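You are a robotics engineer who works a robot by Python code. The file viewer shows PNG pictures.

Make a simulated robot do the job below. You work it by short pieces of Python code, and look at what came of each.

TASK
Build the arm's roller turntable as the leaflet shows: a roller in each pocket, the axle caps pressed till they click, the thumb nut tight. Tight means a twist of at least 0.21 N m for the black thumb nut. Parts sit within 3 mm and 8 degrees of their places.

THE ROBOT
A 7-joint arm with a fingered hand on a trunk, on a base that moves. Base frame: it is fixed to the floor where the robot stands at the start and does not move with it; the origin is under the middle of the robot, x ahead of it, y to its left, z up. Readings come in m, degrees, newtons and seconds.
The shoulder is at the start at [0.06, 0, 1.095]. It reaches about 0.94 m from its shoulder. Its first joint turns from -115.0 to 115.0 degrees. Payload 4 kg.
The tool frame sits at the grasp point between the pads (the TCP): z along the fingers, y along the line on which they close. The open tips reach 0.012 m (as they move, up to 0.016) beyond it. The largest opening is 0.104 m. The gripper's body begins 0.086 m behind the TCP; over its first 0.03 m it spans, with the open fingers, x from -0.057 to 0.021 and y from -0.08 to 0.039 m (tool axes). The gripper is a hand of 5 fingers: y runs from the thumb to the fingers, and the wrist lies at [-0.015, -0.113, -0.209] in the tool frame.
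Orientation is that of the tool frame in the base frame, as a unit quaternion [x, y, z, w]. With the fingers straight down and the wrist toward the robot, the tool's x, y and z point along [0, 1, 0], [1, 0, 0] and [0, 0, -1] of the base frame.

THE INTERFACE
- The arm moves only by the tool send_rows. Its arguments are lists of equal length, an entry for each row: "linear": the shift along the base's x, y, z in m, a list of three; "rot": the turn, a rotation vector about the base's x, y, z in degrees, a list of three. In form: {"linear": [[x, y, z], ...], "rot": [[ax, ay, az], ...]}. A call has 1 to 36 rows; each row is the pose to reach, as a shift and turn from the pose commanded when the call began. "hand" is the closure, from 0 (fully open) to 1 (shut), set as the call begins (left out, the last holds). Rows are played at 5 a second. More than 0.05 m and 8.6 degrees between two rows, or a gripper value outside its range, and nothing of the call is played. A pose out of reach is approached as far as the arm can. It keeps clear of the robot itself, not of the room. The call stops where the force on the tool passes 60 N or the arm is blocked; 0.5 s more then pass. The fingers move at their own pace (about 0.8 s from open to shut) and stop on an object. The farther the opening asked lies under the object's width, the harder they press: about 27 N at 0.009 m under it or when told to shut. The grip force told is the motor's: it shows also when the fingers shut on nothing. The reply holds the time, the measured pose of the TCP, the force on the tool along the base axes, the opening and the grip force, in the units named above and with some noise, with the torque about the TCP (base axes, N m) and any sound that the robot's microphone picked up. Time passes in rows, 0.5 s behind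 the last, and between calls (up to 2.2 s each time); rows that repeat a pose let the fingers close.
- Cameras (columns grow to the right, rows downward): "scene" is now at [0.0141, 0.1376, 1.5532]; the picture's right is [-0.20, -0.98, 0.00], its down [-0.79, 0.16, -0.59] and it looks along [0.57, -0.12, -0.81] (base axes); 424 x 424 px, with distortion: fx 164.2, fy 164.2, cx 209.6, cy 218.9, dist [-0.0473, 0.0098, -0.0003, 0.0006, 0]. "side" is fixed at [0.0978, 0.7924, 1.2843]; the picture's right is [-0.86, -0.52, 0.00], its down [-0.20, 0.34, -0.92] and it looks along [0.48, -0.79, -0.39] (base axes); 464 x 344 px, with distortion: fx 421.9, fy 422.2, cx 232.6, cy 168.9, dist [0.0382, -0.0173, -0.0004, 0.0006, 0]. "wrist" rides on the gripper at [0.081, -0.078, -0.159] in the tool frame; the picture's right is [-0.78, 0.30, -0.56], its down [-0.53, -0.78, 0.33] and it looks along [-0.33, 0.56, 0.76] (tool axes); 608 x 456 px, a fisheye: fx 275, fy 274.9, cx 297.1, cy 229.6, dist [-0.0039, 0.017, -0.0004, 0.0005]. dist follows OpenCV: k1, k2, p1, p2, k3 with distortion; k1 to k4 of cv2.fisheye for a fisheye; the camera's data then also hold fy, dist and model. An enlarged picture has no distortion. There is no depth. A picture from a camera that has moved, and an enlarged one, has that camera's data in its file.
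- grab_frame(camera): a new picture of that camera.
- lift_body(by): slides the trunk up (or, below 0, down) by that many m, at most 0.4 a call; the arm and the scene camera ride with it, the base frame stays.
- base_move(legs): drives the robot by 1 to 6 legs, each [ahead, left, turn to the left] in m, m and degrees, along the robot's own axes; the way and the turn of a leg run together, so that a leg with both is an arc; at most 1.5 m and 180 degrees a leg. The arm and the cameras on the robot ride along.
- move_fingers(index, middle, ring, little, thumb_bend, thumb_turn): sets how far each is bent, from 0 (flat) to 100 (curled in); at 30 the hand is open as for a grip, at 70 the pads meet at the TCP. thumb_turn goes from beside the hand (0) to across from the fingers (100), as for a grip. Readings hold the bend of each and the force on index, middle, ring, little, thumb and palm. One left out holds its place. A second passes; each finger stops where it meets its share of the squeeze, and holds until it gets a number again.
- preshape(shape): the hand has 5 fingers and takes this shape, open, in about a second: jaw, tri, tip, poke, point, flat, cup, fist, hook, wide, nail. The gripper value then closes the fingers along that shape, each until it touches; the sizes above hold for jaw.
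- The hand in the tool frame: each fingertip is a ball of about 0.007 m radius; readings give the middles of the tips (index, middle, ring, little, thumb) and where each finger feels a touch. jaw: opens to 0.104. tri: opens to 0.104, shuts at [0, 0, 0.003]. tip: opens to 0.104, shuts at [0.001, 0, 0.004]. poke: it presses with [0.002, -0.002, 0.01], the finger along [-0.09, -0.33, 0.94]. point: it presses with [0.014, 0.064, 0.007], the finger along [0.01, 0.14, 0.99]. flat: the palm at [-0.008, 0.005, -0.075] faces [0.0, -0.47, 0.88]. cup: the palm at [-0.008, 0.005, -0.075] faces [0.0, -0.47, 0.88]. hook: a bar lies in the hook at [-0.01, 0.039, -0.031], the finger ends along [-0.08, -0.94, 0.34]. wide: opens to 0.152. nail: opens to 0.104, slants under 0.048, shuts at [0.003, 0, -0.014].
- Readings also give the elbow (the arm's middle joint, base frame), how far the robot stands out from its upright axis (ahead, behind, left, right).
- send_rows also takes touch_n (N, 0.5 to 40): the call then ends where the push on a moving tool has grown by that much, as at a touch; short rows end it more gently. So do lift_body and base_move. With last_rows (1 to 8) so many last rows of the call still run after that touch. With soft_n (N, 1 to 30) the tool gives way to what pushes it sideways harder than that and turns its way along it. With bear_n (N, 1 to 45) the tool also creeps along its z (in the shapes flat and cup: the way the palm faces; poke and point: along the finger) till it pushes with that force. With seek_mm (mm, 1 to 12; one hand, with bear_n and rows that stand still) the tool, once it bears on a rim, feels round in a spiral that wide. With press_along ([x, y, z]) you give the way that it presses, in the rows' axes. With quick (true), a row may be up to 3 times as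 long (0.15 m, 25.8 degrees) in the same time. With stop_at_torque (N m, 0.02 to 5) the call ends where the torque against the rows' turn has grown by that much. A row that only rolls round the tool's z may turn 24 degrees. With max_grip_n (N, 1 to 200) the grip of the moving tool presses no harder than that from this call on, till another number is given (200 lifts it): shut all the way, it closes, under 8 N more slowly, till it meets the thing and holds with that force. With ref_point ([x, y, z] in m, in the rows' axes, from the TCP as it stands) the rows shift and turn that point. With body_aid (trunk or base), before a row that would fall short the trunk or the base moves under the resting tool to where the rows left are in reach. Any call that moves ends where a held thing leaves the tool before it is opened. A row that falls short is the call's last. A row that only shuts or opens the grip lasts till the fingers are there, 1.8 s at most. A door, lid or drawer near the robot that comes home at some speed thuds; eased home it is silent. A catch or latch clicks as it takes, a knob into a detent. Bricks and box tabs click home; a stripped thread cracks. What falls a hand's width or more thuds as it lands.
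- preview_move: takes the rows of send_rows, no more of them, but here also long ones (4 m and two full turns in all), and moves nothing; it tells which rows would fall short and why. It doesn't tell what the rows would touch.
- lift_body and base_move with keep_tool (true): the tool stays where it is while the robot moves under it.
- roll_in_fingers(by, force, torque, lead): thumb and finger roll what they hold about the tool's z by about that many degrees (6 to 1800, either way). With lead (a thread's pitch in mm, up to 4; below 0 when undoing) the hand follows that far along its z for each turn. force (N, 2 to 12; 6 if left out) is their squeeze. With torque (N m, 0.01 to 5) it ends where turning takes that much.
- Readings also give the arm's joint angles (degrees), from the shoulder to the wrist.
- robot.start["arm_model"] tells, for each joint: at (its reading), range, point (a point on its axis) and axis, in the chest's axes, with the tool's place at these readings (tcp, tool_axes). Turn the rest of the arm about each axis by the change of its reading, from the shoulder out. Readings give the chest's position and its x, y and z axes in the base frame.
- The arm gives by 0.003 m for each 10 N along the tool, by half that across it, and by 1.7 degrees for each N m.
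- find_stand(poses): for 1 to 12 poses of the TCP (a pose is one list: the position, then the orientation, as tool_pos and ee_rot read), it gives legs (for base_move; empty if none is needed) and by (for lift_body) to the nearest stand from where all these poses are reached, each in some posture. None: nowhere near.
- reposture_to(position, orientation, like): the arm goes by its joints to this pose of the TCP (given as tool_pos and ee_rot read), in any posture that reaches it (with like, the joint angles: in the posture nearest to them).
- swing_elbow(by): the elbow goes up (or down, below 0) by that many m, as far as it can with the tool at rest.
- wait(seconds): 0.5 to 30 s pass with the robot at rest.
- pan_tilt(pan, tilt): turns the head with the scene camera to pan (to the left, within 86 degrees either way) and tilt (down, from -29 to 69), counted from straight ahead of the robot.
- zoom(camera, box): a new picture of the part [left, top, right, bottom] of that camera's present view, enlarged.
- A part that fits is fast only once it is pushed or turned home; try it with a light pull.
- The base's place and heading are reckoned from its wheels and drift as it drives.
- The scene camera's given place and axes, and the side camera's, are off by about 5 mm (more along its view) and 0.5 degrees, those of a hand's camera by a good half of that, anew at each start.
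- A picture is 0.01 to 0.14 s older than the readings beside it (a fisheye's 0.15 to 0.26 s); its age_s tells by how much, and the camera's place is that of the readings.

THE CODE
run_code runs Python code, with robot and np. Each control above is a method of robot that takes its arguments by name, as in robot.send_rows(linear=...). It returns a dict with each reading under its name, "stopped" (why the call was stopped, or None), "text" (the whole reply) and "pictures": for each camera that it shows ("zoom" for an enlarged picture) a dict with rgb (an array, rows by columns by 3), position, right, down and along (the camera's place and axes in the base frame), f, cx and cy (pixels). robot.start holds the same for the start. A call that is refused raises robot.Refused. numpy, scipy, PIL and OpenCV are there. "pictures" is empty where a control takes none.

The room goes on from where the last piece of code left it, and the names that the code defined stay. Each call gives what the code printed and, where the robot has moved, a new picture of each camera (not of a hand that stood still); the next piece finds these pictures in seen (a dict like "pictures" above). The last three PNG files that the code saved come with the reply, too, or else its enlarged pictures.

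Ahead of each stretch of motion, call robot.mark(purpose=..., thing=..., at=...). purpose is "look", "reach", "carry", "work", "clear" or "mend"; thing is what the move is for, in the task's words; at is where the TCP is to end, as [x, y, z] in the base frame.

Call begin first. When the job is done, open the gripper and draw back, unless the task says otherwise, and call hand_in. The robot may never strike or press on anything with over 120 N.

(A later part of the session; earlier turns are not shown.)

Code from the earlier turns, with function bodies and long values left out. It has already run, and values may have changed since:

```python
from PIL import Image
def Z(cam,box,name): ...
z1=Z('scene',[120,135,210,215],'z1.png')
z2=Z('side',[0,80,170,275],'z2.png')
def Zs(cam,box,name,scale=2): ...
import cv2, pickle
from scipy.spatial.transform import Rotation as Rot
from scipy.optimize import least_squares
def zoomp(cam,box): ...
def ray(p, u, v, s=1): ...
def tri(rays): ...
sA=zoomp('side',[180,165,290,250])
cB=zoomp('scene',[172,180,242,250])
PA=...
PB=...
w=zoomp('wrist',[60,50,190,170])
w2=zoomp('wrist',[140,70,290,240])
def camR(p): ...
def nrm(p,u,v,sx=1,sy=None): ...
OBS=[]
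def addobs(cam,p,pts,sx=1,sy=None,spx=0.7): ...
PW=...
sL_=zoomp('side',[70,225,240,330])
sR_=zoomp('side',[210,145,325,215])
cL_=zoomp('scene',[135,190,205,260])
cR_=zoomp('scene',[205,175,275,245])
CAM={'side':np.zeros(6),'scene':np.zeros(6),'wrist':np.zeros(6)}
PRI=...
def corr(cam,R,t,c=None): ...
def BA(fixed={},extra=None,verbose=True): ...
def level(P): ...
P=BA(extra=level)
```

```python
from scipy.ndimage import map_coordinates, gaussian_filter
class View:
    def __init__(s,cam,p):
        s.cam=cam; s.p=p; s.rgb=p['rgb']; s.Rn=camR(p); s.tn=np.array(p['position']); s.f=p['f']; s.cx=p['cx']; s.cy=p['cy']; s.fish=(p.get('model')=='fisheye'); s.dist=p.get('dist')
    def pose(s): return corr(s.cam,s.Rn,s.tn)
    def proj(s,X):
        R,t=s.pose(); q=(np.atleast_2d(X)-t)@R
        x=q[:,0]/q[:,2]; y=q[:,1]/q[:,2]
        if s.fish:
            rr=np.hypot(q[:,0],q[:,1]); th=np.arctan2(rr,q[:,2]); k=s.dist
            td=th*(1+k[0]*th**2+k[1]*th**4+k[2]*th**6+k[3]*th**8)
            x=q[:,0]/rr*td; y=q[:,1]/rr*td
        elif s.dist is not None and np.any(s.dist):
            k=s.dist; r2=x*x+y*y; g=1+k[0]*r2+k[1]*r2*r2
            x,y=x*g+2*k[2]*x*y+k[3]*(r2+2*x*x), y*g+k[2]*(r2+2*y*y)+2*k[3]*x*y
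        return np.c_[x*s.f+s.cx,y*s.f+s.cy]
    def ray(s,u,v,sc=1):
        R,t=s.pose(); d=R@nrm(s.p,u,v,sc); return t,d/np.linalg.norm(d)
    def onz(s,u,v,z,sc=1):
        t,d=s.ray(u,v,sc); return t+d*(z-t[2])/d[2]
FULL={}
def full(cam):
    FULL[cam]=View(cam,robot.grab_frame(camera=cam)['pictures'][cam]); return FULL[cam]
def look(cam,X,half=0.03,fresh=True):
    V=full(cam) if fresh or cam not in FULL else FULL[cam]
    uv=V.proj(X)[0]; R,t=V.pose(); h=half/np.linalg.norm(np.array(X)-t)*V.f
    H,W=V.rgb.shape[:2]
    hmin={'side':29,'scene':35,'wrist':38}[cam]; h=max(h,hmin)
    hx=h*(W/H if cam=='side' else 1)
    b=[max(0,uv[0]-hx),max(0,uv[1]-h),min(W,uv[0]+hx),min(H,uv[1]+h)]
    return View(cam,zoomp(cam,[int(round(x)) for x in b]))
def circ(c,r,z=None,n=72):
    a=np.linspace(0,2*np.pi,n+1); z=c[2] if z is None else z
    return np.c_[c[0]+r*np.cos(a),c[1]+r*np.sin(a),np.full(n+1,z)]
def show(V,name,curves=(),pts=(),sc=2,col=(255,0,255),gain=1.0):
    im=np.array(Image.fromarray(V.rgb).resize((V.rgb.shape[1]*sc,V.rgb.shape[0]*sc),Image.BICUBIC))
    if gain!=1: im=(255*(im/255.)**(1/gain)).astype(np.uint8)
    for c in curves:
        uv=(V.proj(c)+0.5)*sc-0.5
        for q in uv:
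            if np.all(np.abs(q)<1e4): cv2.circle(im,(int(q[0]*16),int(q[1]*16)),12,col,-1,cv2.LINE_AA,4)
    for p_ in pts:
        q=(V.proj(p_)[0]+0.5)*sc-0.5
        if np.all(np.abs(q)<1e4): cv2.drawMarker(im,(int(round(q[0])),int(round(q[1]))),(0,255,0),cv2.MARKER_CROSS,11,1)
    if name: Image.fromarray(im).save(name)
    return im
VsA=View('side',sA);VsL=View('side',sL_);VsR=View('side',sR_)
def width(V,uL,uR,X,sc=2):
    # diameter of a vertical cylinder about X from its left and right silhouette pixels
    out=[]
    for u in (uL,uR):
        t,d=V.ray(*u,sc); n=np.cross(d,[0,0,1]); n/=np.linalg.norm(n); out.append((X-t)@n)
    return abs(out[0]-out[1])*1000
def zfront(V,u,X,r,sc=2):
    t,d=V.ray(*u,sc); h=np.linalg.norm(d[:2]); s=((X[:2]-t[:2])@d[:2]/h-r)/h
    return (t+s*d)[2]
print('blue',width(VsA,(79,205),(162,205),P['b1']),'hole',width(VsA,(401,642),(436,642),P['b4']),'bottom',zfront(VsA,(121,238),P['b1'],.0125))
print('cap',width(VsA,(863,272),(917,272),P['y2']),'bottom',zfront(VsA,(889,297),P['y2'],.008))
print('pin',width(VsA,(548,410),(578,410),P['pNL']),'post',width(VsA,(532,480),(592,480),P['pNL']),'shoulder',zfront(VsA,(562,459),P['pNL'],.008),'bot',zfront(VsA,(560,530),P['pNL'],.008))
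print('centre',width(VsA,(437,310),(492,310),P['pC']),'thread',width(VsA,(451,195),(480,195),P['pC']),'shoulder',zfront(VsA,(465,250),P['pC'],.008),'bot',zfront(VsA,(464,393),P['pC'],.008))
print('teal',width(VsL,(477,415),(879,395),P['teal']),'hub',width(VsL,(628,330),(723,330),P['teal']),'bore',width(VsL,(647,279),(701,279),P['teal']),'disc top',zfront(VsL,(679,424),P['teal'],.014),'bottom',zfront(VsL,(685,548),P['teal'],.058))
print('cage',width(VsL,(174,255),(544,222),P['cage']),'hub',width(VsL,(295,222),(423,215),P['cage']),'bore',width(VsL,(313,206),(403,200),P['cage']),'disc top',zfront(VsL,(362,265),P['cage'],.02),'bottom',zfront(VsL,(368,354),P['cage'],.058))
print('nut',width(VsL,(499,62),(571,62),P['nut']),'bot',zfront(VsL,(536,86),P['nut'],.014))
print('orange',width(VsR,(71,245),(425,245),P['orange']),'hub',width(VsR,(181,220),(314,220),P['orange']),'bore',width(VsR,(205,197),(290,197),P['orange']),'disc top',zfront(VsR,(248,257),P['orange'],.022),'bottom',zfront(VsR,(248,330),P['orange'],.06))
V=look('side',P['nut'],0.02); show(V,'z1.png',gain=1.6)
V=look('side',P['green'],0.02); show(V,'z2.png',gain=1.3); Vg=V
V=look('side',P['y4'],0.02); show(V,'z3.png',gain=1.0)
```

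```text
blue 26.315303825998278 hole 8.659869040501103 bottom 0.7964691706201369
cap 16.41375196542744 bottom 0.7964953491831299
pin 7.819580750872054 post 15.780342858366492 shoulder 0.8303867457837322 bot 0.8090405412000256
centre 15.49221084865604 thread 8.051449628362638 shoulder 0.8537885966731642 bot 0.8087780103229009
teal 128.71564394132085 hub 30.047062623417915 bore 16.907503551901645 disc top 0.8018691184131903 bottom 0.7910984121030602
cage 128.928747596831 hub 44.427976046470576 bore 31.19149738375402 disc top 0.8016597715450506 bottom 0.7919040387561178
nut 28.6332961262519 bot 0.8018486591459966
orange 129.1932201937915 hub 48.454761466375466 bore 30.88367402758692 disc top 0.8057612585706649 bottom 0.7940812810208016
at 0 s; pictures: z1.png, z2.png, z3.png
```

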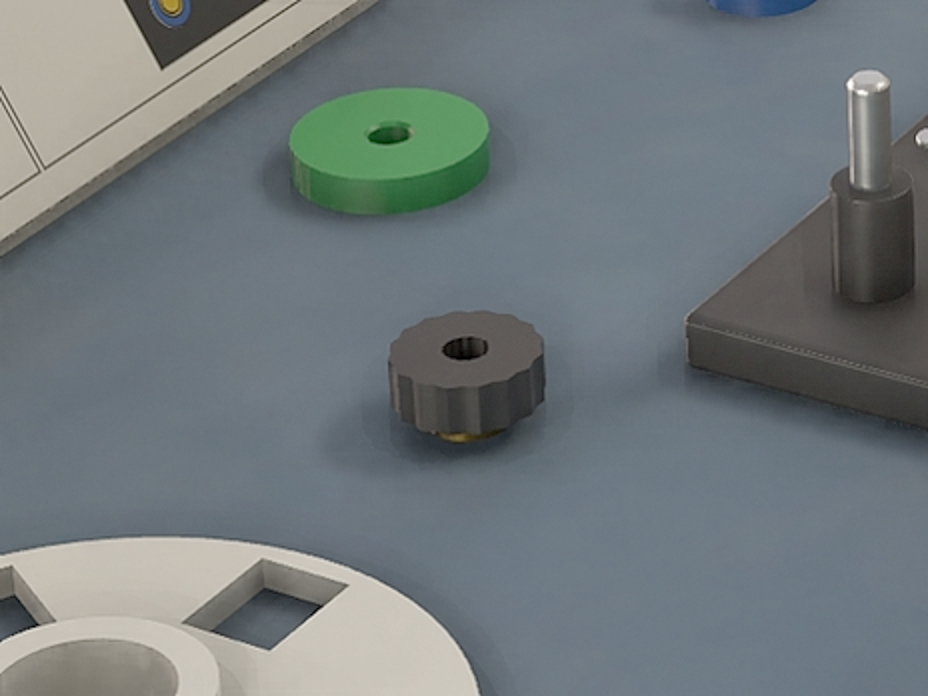

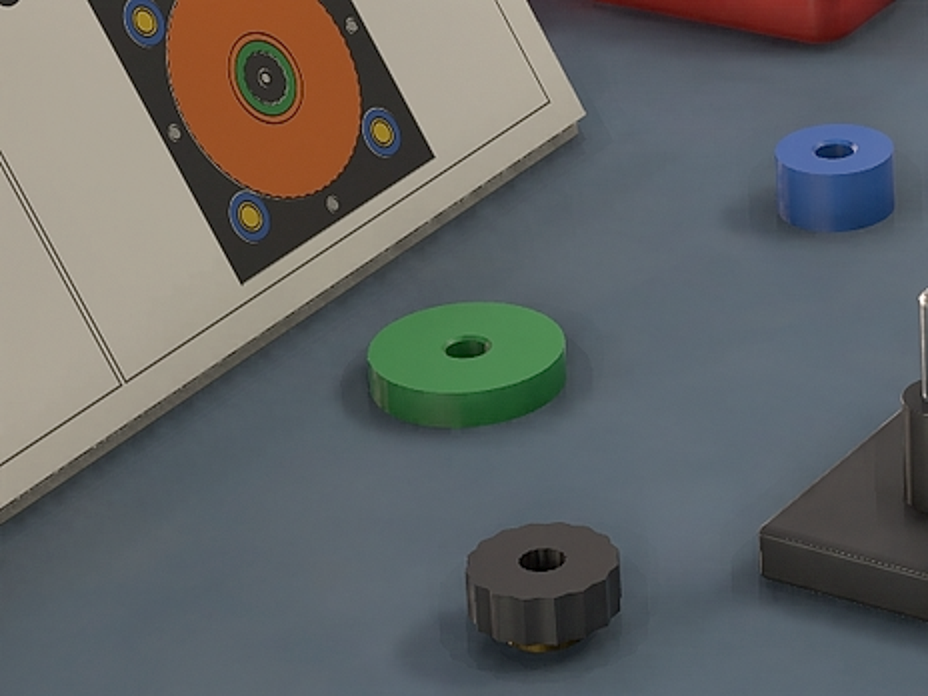

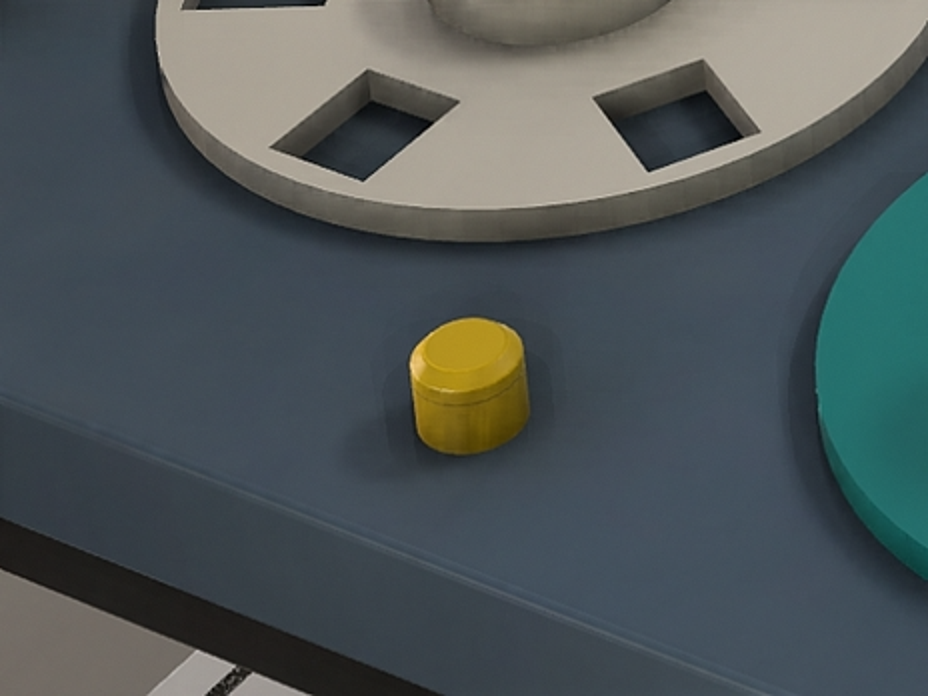

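```python
R0=Rot.from_matrix(np.array([[0,1,0],[1,0,0],[0,0,-1]]).T)
def Ryaw(a): return Rot.from_euler('z',a,degrees=True)*R0
S={'p':np.array(robot.start['tool_pos']),'R':Rot.from_quat(robot.start['ee_rot']),'last':robot.start}
Z0=0.7965
def brief(r):
    ks=['stopped','time_s','tool_pos','ft_force','moment','gripper_width','gripper_force','finger forces','joint angles']
    print({k:r.get(k) for k in ks})
    e=(Rot.from_quat(r['ee_rot'])*R0.inv()).as_euler('xyz',degrees=True); print('  rpy',e.round(2),'cmd',S['p'],'tips',r['fingertips'][0],r['fingertips'][4])
    known=set(robot.start.keys())
    ex={k:v for k,v in r.items() if k not in known}
    if ex: print('  extra',ex)
def upd(r,endp=None,endR=None):
    S['last']=r
    if endp is not None and not r['stopped']: S['p']=np.array(endp); S['R']=endR
    elif endp is not None:
        S['p']=np.array(r['tool_pos'])
        S['R']=endR if (endR*S['R'].inv()).magnitude()<1e-3 else Rot.from_quat(r['ee_rot'])
    return r
def rows_of(ps,Rs):
    return dict(linear=[[float(x) for x in (p-S['p'])] for p in ps],rot=[[float(x) for x in (R*S['R'].inv()).as_rotvec(degrees=True)] for R in Rs])
def play(ps,Rs=None,**kw):
    ps=[np.array(p,float) for p in ps]; Rs=Rs or [S['R']]*len(ps)
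    r=robot.send_rows(**rows_of(ps,Rs),**kw); return upd(r,ps[-1],Rs[-1])
def smooth_path(wps,R1=None,vmax=0.04,rmax=7.0,blend=0.03,rot_span=(0.1,0.9),amax=0.012):
    # rounded polyline from the commanded pose through wps, eased at both ends
    pts=[S['p']]+[np.array(w_,float) for w_ in wps]; dense=[pts[0]]
    for i in range(1,len(pts)-1):
        a,b,c=pts[i-1],pts[i],pts[i+1]; la=np.linalg.norm(b-a); lc=np.linalg.norm(c-b)
        p0=b+(a-b)/la*min(blend,la*(0.9 if i==1 else .5)); p2=b+(c-b)/lc*min(blend,lc*(0.9 if i==len(pts)-2 else .5))
        for t in np.linspace(0,1,15): dense.append((1-t)**2*p0+2*t*(1-t)*b+t*t*p2)
    dense.append(pts[-1]); dense=np.array(dense)
    s=np.r_[0,np.cumsum(np.linalg.norm(np.diff(dense,axis=0),axis=1))]; L=s[-1]
    R1=S['R'] if R1 is None else R1; rv=(R1*S['R'].inv()).as_rotvec(); ang=np.degrees(np.linalg.norm(rv))
    for n in range(2,37):
        k=np.arange(1,n+1); v=np.minimum(np.minimum(k,n+1-k),max(1,vmax/amax)).astype(float); u=np.cumsum(v)/v.sum()
        g=np.clip((u-rot_span[0])/(rot_span[1]-rot_span[0]),0,1)
        if L*v.max()/v.sum()<=vmax and L*v[0]/v.sum()<=amax and ang*np.diff(np.r_[0,g]).max()<=rmax: break
    ps=[np.array([np.interp(x*L,s,dense[:,j]) for j in range(3)]) for x in u]
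    Rs=[Rot.from_rotvec(rv*x)*S['R'] for x in g]
    return ps,Rs
def go(wps,yaw=None,R1=None,path={},**kw):
    if yaw is not None: R1=Ryaw(yaw)
    ps,Rs=smooth_path(wps,R1,**path); return play(ps,Rs,**kw)
def hv(wd): return float(np.clip(1-wd/0.104,0,1))
def mark(purpose,thing,at): robot.mark(purpose=purpose,thing=thing,at=[float(x) for x in at])
tests=[('b3',0),('b2',0),('b1',0),('b4',0),('y4',0),('y3',0),('teal',0),('orange',0),('green',0),('pC',60),('pC',-60),('pC',90),('pC',-90)]
for k,yw in tests:
    p=np.r_[P[k][:2],0.808]
    r=robot.preview_move(**rows_of([p+[0,0,.1],p],[Ryaw(yw)]*2))
    print(k,yw,r['text'][:300])
```

```text
b3 0 every row is in reach
fingertips at the last pose, as now bent (base frame): [[0.651, -0.067, 0.805], [0.652, -0.084, 0.804], [0.652, -0.101, 0.808], [0.65, -0.116, 0.827], [0.534, -0.073, 0.805]]
b2 0 every row is in reach
fingertips at the last pose, as now bent (base frame): [[0.719, -0.098, 0.805], [0.72, -0.115, 0.804], [0.72, -0.132, 0.808], [0.718, -0.147, 0.827], [0.602, -0.104, 0.805]]
b1 0 every row is in reach
fingertips at the last pose, as now bent (base frame): [[0.762, 0.003, 0.805], [0.763, -0.014, 0.804], [0.763, -0.031, 0.808], [0.761, -0.046, 0.827], [0.645, -0.003, 0.805]]
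b4 0 every row is in reach
fingertips at the last pose, as now bent (base frame): [[0.541, 0.179, 0.805], [0.542, 0.162, 0.804], [0.542, 0.145, 0.808], [0.54, 0.13, 0.827], [0.424, 0.173, 0.805]]
y4 0 every row is in reach
fingertips at the last pose, as now bent (base frame): [[0.618, 0.385, 0.805], [0.619, 0.368, 0.804], [0.619, 0.351, 0.808], [0.617, 0.336, 0.827], [0.501, 0.379, 0.805]]
y3 0 every row is in reach
fingertips at the last pose, as now bent (base frame): [[0.762, 0.358, 0.805], [0.763, 0.341, 0.804], [0.763, 0.324, 0.808], [0.761, 0.309, 0.827], [0.645, 0.352, 0.805]]
teal 0 would fall short: row 1, 2 (row 1: joint 2 at its end (1 is at the shoulder); short by 0.467 m and 0.0 degrees; another posture of the arm reaches the last pose; with body_aid the robot looks for a place from which the rows are in reach)
fingertips at the last pose, as now bent (base frame): [[0.529
orange 0 every row is in reach
fingertips at the last pose, as now bent (base frame): [[0.735, -0.196, 0.805], [0.736, -0.213, 0.804], [0.736, -0.23, 0.808], [0.734, -0.245, 0.827], [0.618, -0.202, 0.805]]
green 0 every row is in reach
fingertips at the last pose, as now bent (base frame): [[0.778, 0.11, 0.805], [0.779, 0.093, 0.804], [0.779, 0.076, 0.808], [0.777, 0.061, 0.827], [0.661, 0.104, 0.805]]
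pC 60 every row is in reach
fingertips at the last pose, as now bent (base frame): [[0.568, 0.102, 0.805], [0.583, 0.094, 0.804], [0.598, 0.086, 0.808], [0.61, 0.077, 0.827], [0.515, -0.002, 0.805]]
pC -60 every row is in reach
fingertips at the last pose, as now bent (base frame): [[0.579, 0.002, 0.805], [0.564, -0.008, 0.804], [0.55, -0.016, 0.808], [0.536, -0.022, 0.827], [0.515, 0.1, 0.805]]
pC 90 every row is in reach
fingertips at the last pose, as now bent (base frame): [[0.538, 0.107, 0.805], [0.555, 0.108, 0.804], [0.572, 0.108, 0.808], [0.587, 0.106, 0.827], [0.544, -0.01, 0.805]]
pC -90 every row is in reach
fingertips at the last pose, as now bent (base frame): [[0.55, -0.009, 0.805], [0.533, -0.01, 0.804], [0.516, -0.01, 0.808], [0.501, -0.008, 0.827], [0.544, 0.108, 0.805]]
at 0 s; pictures: scene, wrist, side
```

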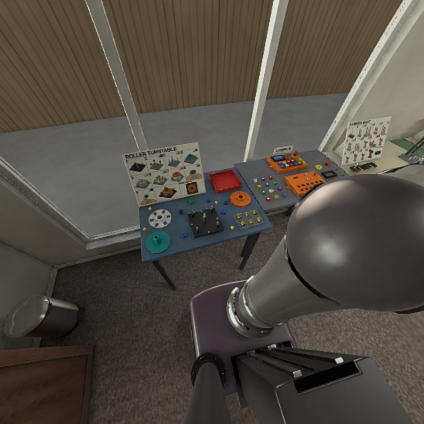

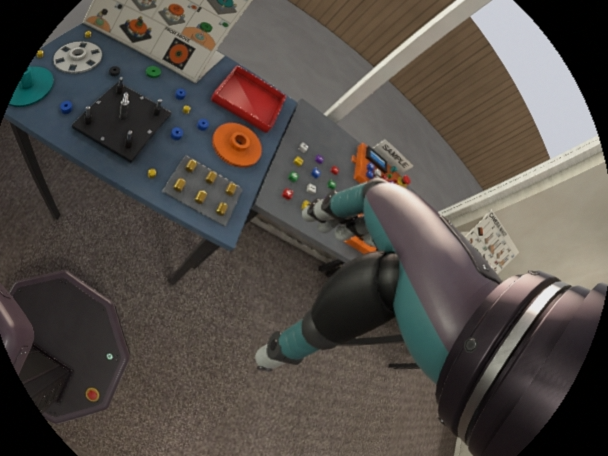

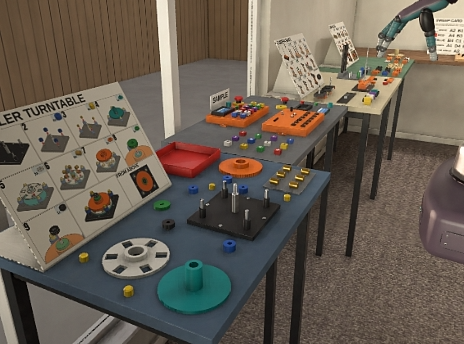

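```python
VcR=View('scene',cR_);VcL=View('scene',cL_);VcB=View('scene',cB)
rc=[(409,500),(507,476),(602,453),(457,590),(558,565),(656,540)]
rs=[(522,358),(574,305),(623,253),(679,388),(726,332),(771,280)]
for i in range(6):
    X,e=tri([VcR.ray(*rc[i],2),VsR.ray(*rs[i],2)]); P['r%d'%i]=X; print(i,X,np.array(e)*1000)
pk=[[(469,211),(529,209),(530,239),(463,241)],[(444,143),(480,156),(447,184),(408,170)],[(280,160),(324,147),(344,175),(298,189)],[(196,220),(260,219),(255,248),(189,250)],[(272,277),(314,294),(274,329),(229,311)],[(376,290),(424,274),(452,306),(401,324)]]
Q=np.array([[VsL.onz(*u,Z0+.0055,2) for u in q] for q in pk]); cc=Q.reshape(-1,3).mean(0); print('cage centre',cc)
for q in Q:
    m=q.mean(0)-cc; print(np.degrees(np.arctan2(m[1],m[0])).round(1),np.linalg.norm(m).round(4),[round(np.linalg.norm(q[i]-q[i-1])*1000,1) for i in range(4)])
print('leaflet foot',VcL.onz(60,205,Z0,2),VcB.onz(411,156,Z0,2))
z1v=View('scene',z1); z2v=View('side',z2)
print('leaflet top right',tri([z1v.ray(369,62),z2v.ray(217,3)]))
V=look('side',P['r3'],0.02); show(V,'z1.png'); Vr=V
V=look('wrist',P['r1']+[-.02,0,0],0.06); show(V,'z2.png'); Vr2=V
hov=np.r_[P['b3'][:2],0.86]
ps,Rs=smooth_path([np.r_[P['b3'][:2],0.93],hov],R0,vmax=0.045,blend=0.06)
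print(len(ps),robot.preview_move(**rows_of(ps,Rs))['text'])
```

```text
0 [ 0.5396 -0.1478  0.8099] [0.0396 0.0396]
1 [ 0.5447 -0.1988  0.8089] [0.0417 0.0417]
2 [ 0.5488 -0.2485  0.8094] [0.2225 0.2225]
3 [ 0.4853 -0.1533  0.81  ] [0.0555 0.0555]
4 [ 0.4902 -0.2041  0.8092] [0.3585 0.3585]
5 [ 0.4946 -0.2544  0.809 ] [0.3005 0.3005]
cage centre [0.6232 0.2946 0.802 ]
-144.9 0.0485 [np.float64(18.7), np.float64(21.7), np.float64(19.0), np.float64(23.7)]
-85.8 0.0487 [np.float64(21.2), np.float64(17.7), np.float64(21.0), np.float64(18.7)]
-24.5 0.0485 [np.float64(22.5), np.float64(17.1), np.float64(22.4), np.float64(17.6)]
34.8 0.0484 [np.float64(18.7), np.float64(23.0), np.float64(18.1), np.float64(23.1)]
94.9 0.0482 [np.float64(21.7), np.float64(19.4), np.float64(21.5), np.float64(20.3)]
154.2 0.0483 [np.float64(22.6), np.float64(17.5), np.float64(22.4), np.float64(18.4)]
leaflet foot [0.7405 0.4179 0.7965] [ 0.7771 -0.0014  0.7965]
leaflet top right (array([0.9207, 0.0113, 1.0639]), [np.float64(0.0008069745753670663), np.float64(0.0008069745753672296)])
14 every row is in reach
fingertips at the last pose, as now bent (base frame): [[0.651, -0.067, 0.857], [0.652, -0.084, 0.856], [0.652, -0.101, 0.86], [0.65, -0.116, 0.879], [0.534, -0.073, 0.857]]
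at 0 s; pictures: scene, wrist, side, z1.png, z2.png
```

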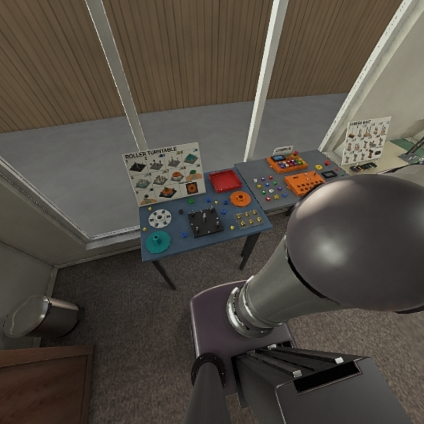

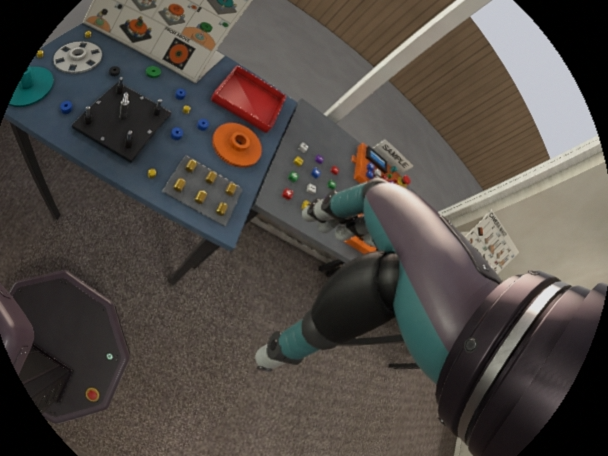

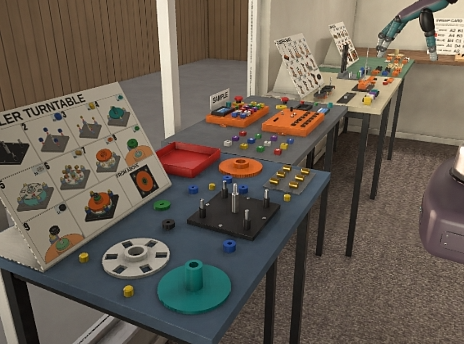

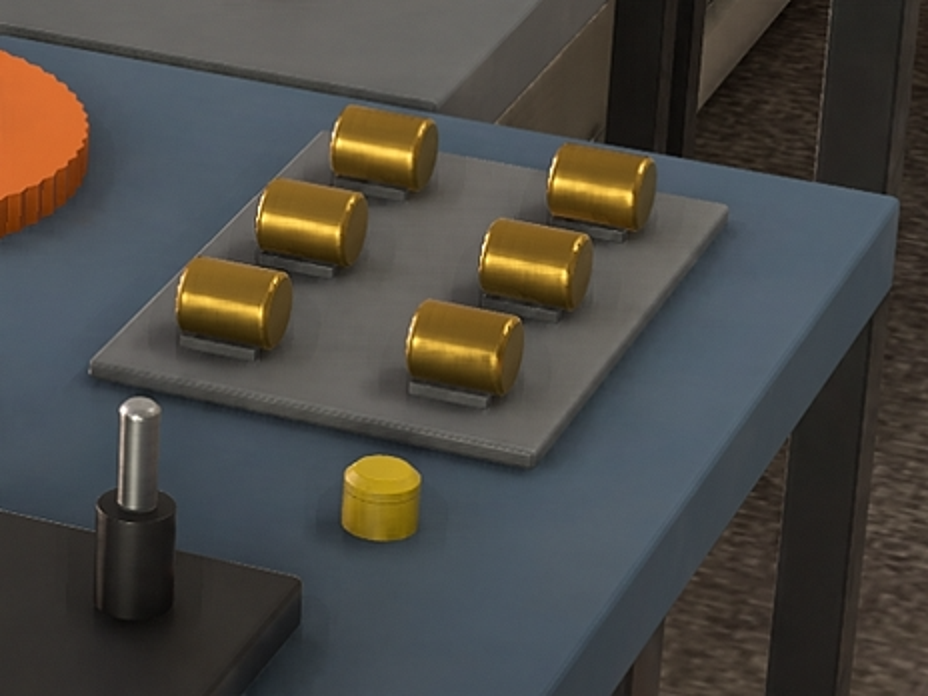

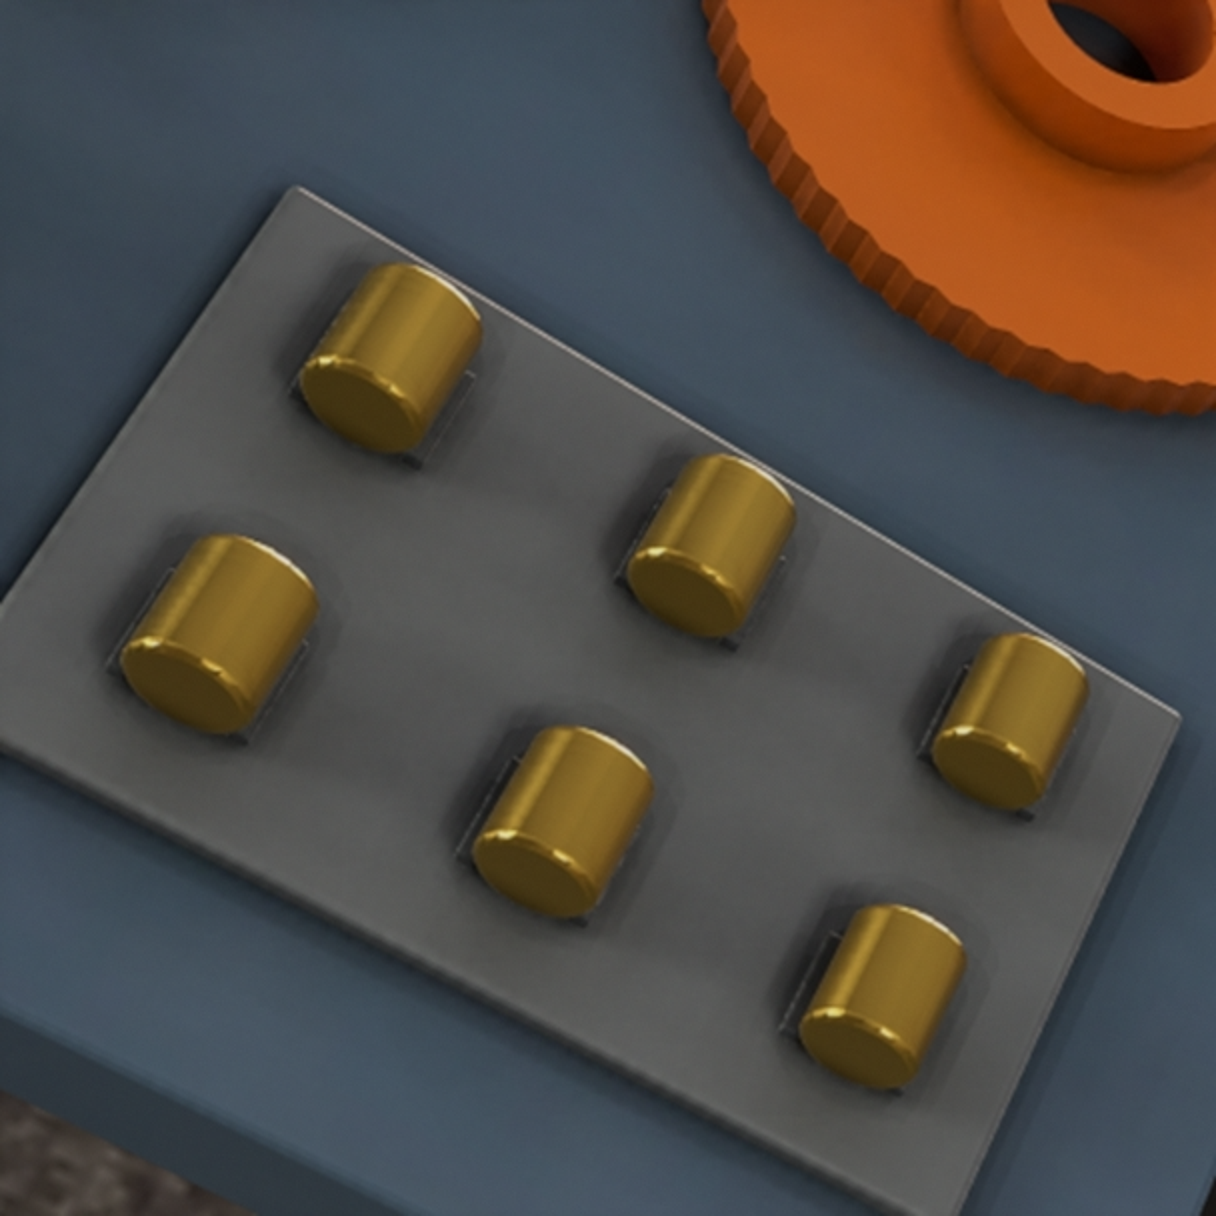

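```python
hov=np.r_[P['b3'][:2],0.85]
mark('reach','blue roller',np.r_[P['b3'][:2],0.808])
r=robot.preshape(shape='tip'); upd(r); print(r['text'])
r=go([np.r_[P['b3'][:2],0.93],hov],yaw=0,path=dict(vmax=0.045,blend=0.06),hand=hv(0.044)); print(r['text'])
```

```text
time_s: 0.9
tool_pos: [0.2823, -0.2915, 1.1431]
ee_rot: [0.707, 0.707, -0.001, 0.0]
ft_force: [-0.2, -0.4, -0.2]
moment: [0.01, -0.03, 0.01]
gripper_width: 0.0982
gripper_force: 0.1
shape: tip
bend: [31.0, 90.0, 93.0, 92.0, 30.0, 97.0]
finger forces: [0.0, 0.0, 0.0, 0.0, 0.1, 0.0]
fingertips: [[-0.0003, 0.0588, 0.0026], [-0.0089, -0.0043, -0.0418], [-0.025, -0.0073, -0.0528], [-0.0369, -0.008, -0.0547], [-0.0003, -0.0591, 0.0022]]
joint angles: [61.7, -1.9, -8.6, 107.3, 38.0, 65.9, -83.7]
elbow: [0.0527, 0.0086, 1.4426]
trunk travel left (down, up): [-0.675, 0.315]
robot x, y, heading: [-0.0023, -0.0024, -0.2]
stands out: [0.349, 0.276, 0.276, 0.355]
chest position: [0.0006, -0.0, 1.0952]
chest axes: [[1.0, 0.0, -0.0003], [0.0, 1.0, 0.0], [0.0003, 0.0, 1.0]]
head pan, tilt: [-11.7, 54.1]
time_s: 5.1
tool_pos: [0.5927, -0.0737, 0.8489]
ee_rot: [0.707, 0.707, -0.002, 0.0]
ft_force: [0.2, 0.0, -0.5]
moment: [-0.02, 0.01, 0.04]
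gripper_width: 0.0434
gripper_force: 0.0
shape: tip
bend: [53.0, 93.0, 95.0, 96.0, 53.0, 100.0]
finger forces: [0.0, 0.0, 0.0, 0.1, 0.0, 0.0]
fingertips: [[0.0007, 0.028, 0.0036], [-0.0087, -0.0043, -0.0471], [-0.0245, -0.0067, -0.0546], [-0.0374, -0.0082, -0.0606], [0.0, -0.0297, 0.0032]]
joint angles: [25.6, 44.0, 17.4, 104.3, 33.7, -3.5, -51.1]
elbow: [0.2768, -0.102, 1.3453]
joints allow a turn about the tool's z of: [20.0, -190.0]
trunk travel left (down, up): [-0.675, 0.315]
robot x, y, heading: [-0.0023, -0.0024, -0.2]
stands out: [0.645, 0.276, 0.276, 0.276]
chest position: [0.0013, -0.0, 1.0946]
chest axes: [[1.0, 0.0, -0.0016], [0.0, 1.0, -0.0001], [0.0016, 0.0001, 1.0]]
head pan, tilt: [-11.7, 54.1]
at 5 s; pictures: scene, wrist, side
```

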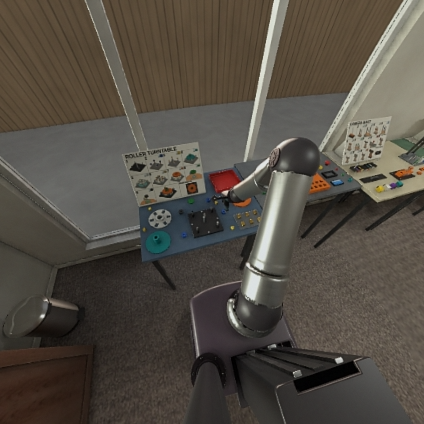

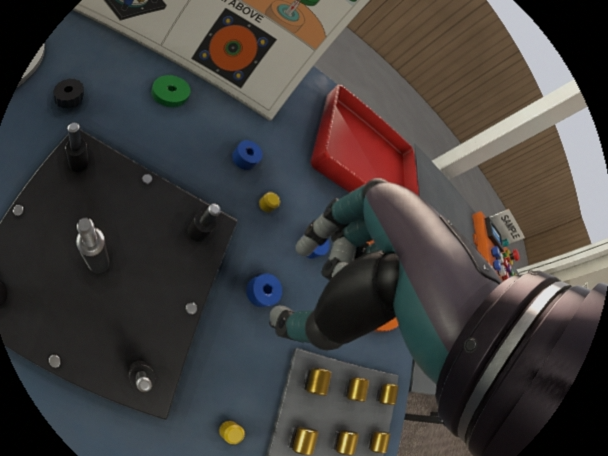

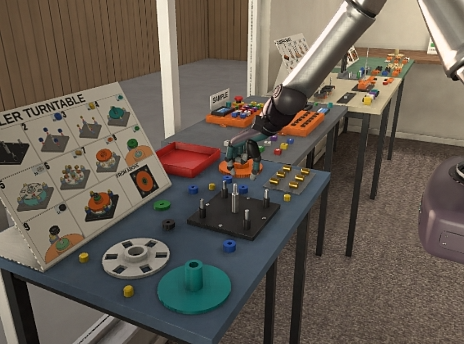

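```python
print(full('wrist').p['position'],FULL['wrist'].p['right'],FULL['wrist'].p['age_s'])
W1=View('wrist',zoomp('wrist',[170,130,330,290])); show(W1,'z1.png',pts=[P[k] for k in P])
W2=View('wrist',zoomp('wrist',[170,220,330,380])); 
def tipsW(r=None):
    r=r or S['last']; return np.array(r['tool_pos'])+Rot.from_quat(r['ee_rot']).apply(np.array(r['fingertips']))
show(W2,'z2.png',pts=[P[k] for k in P]+list(tipsW()))
S1=look('side',np.array(S['last']['tool_pos'])+[0,0,0.01],0.07); show(S1,'z3.png',pts=[P[k] for k in P]+list(tipsW()))
```

```text
[0.5148 0.008  1.008 ] [ 0.2967 -0.7764  0.556 ] 0.173
at 5 s; pictures: z1.png, z2.png, z3.png
```

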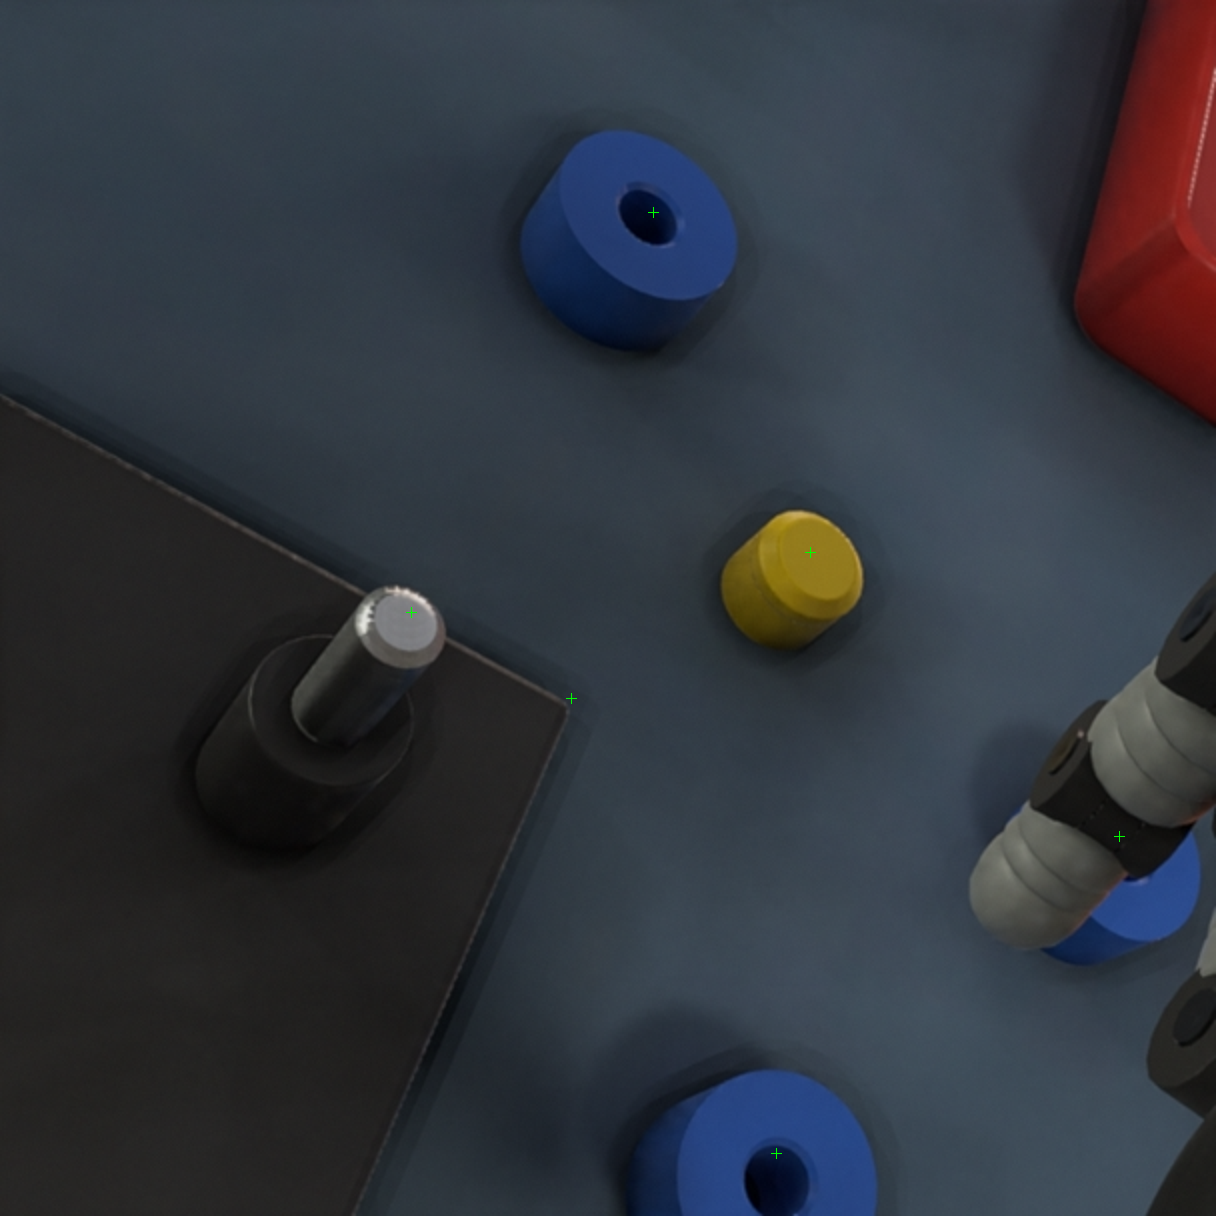

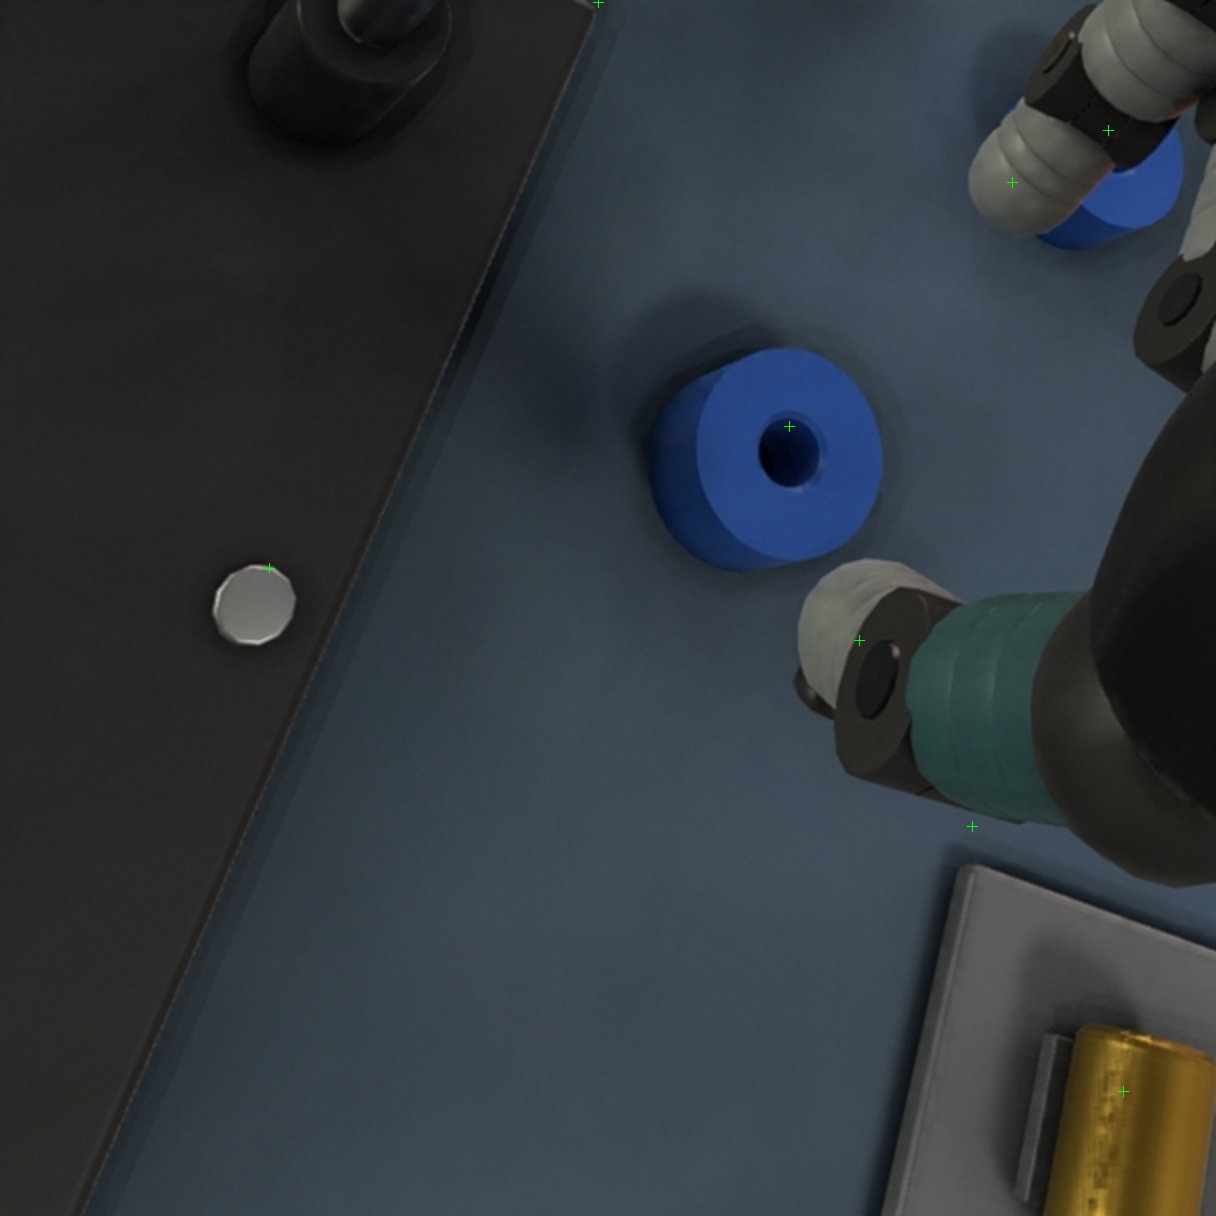

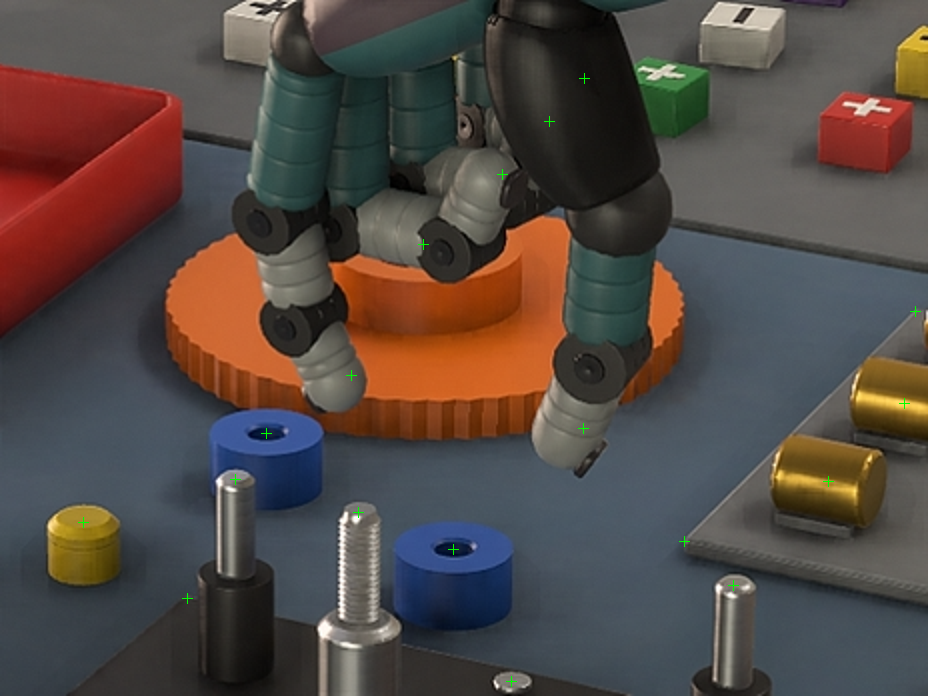

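```python
W3=View('wrist',zoomp('wrist',[40,60,200,220])); show(W3,'z1.png',gain=1.3)
W4=View('wrist',zoomp('wrist',[30,200,210,400])); show(W4,'z2.png',gain=1.3)
W5=View('wrist',zoomp('wrist',[130,330,330,456])); show(W5,'z3.png',gain=1.3)
```

```text
at 5 s; pictures: z1.png, z2.png, z3.png
```

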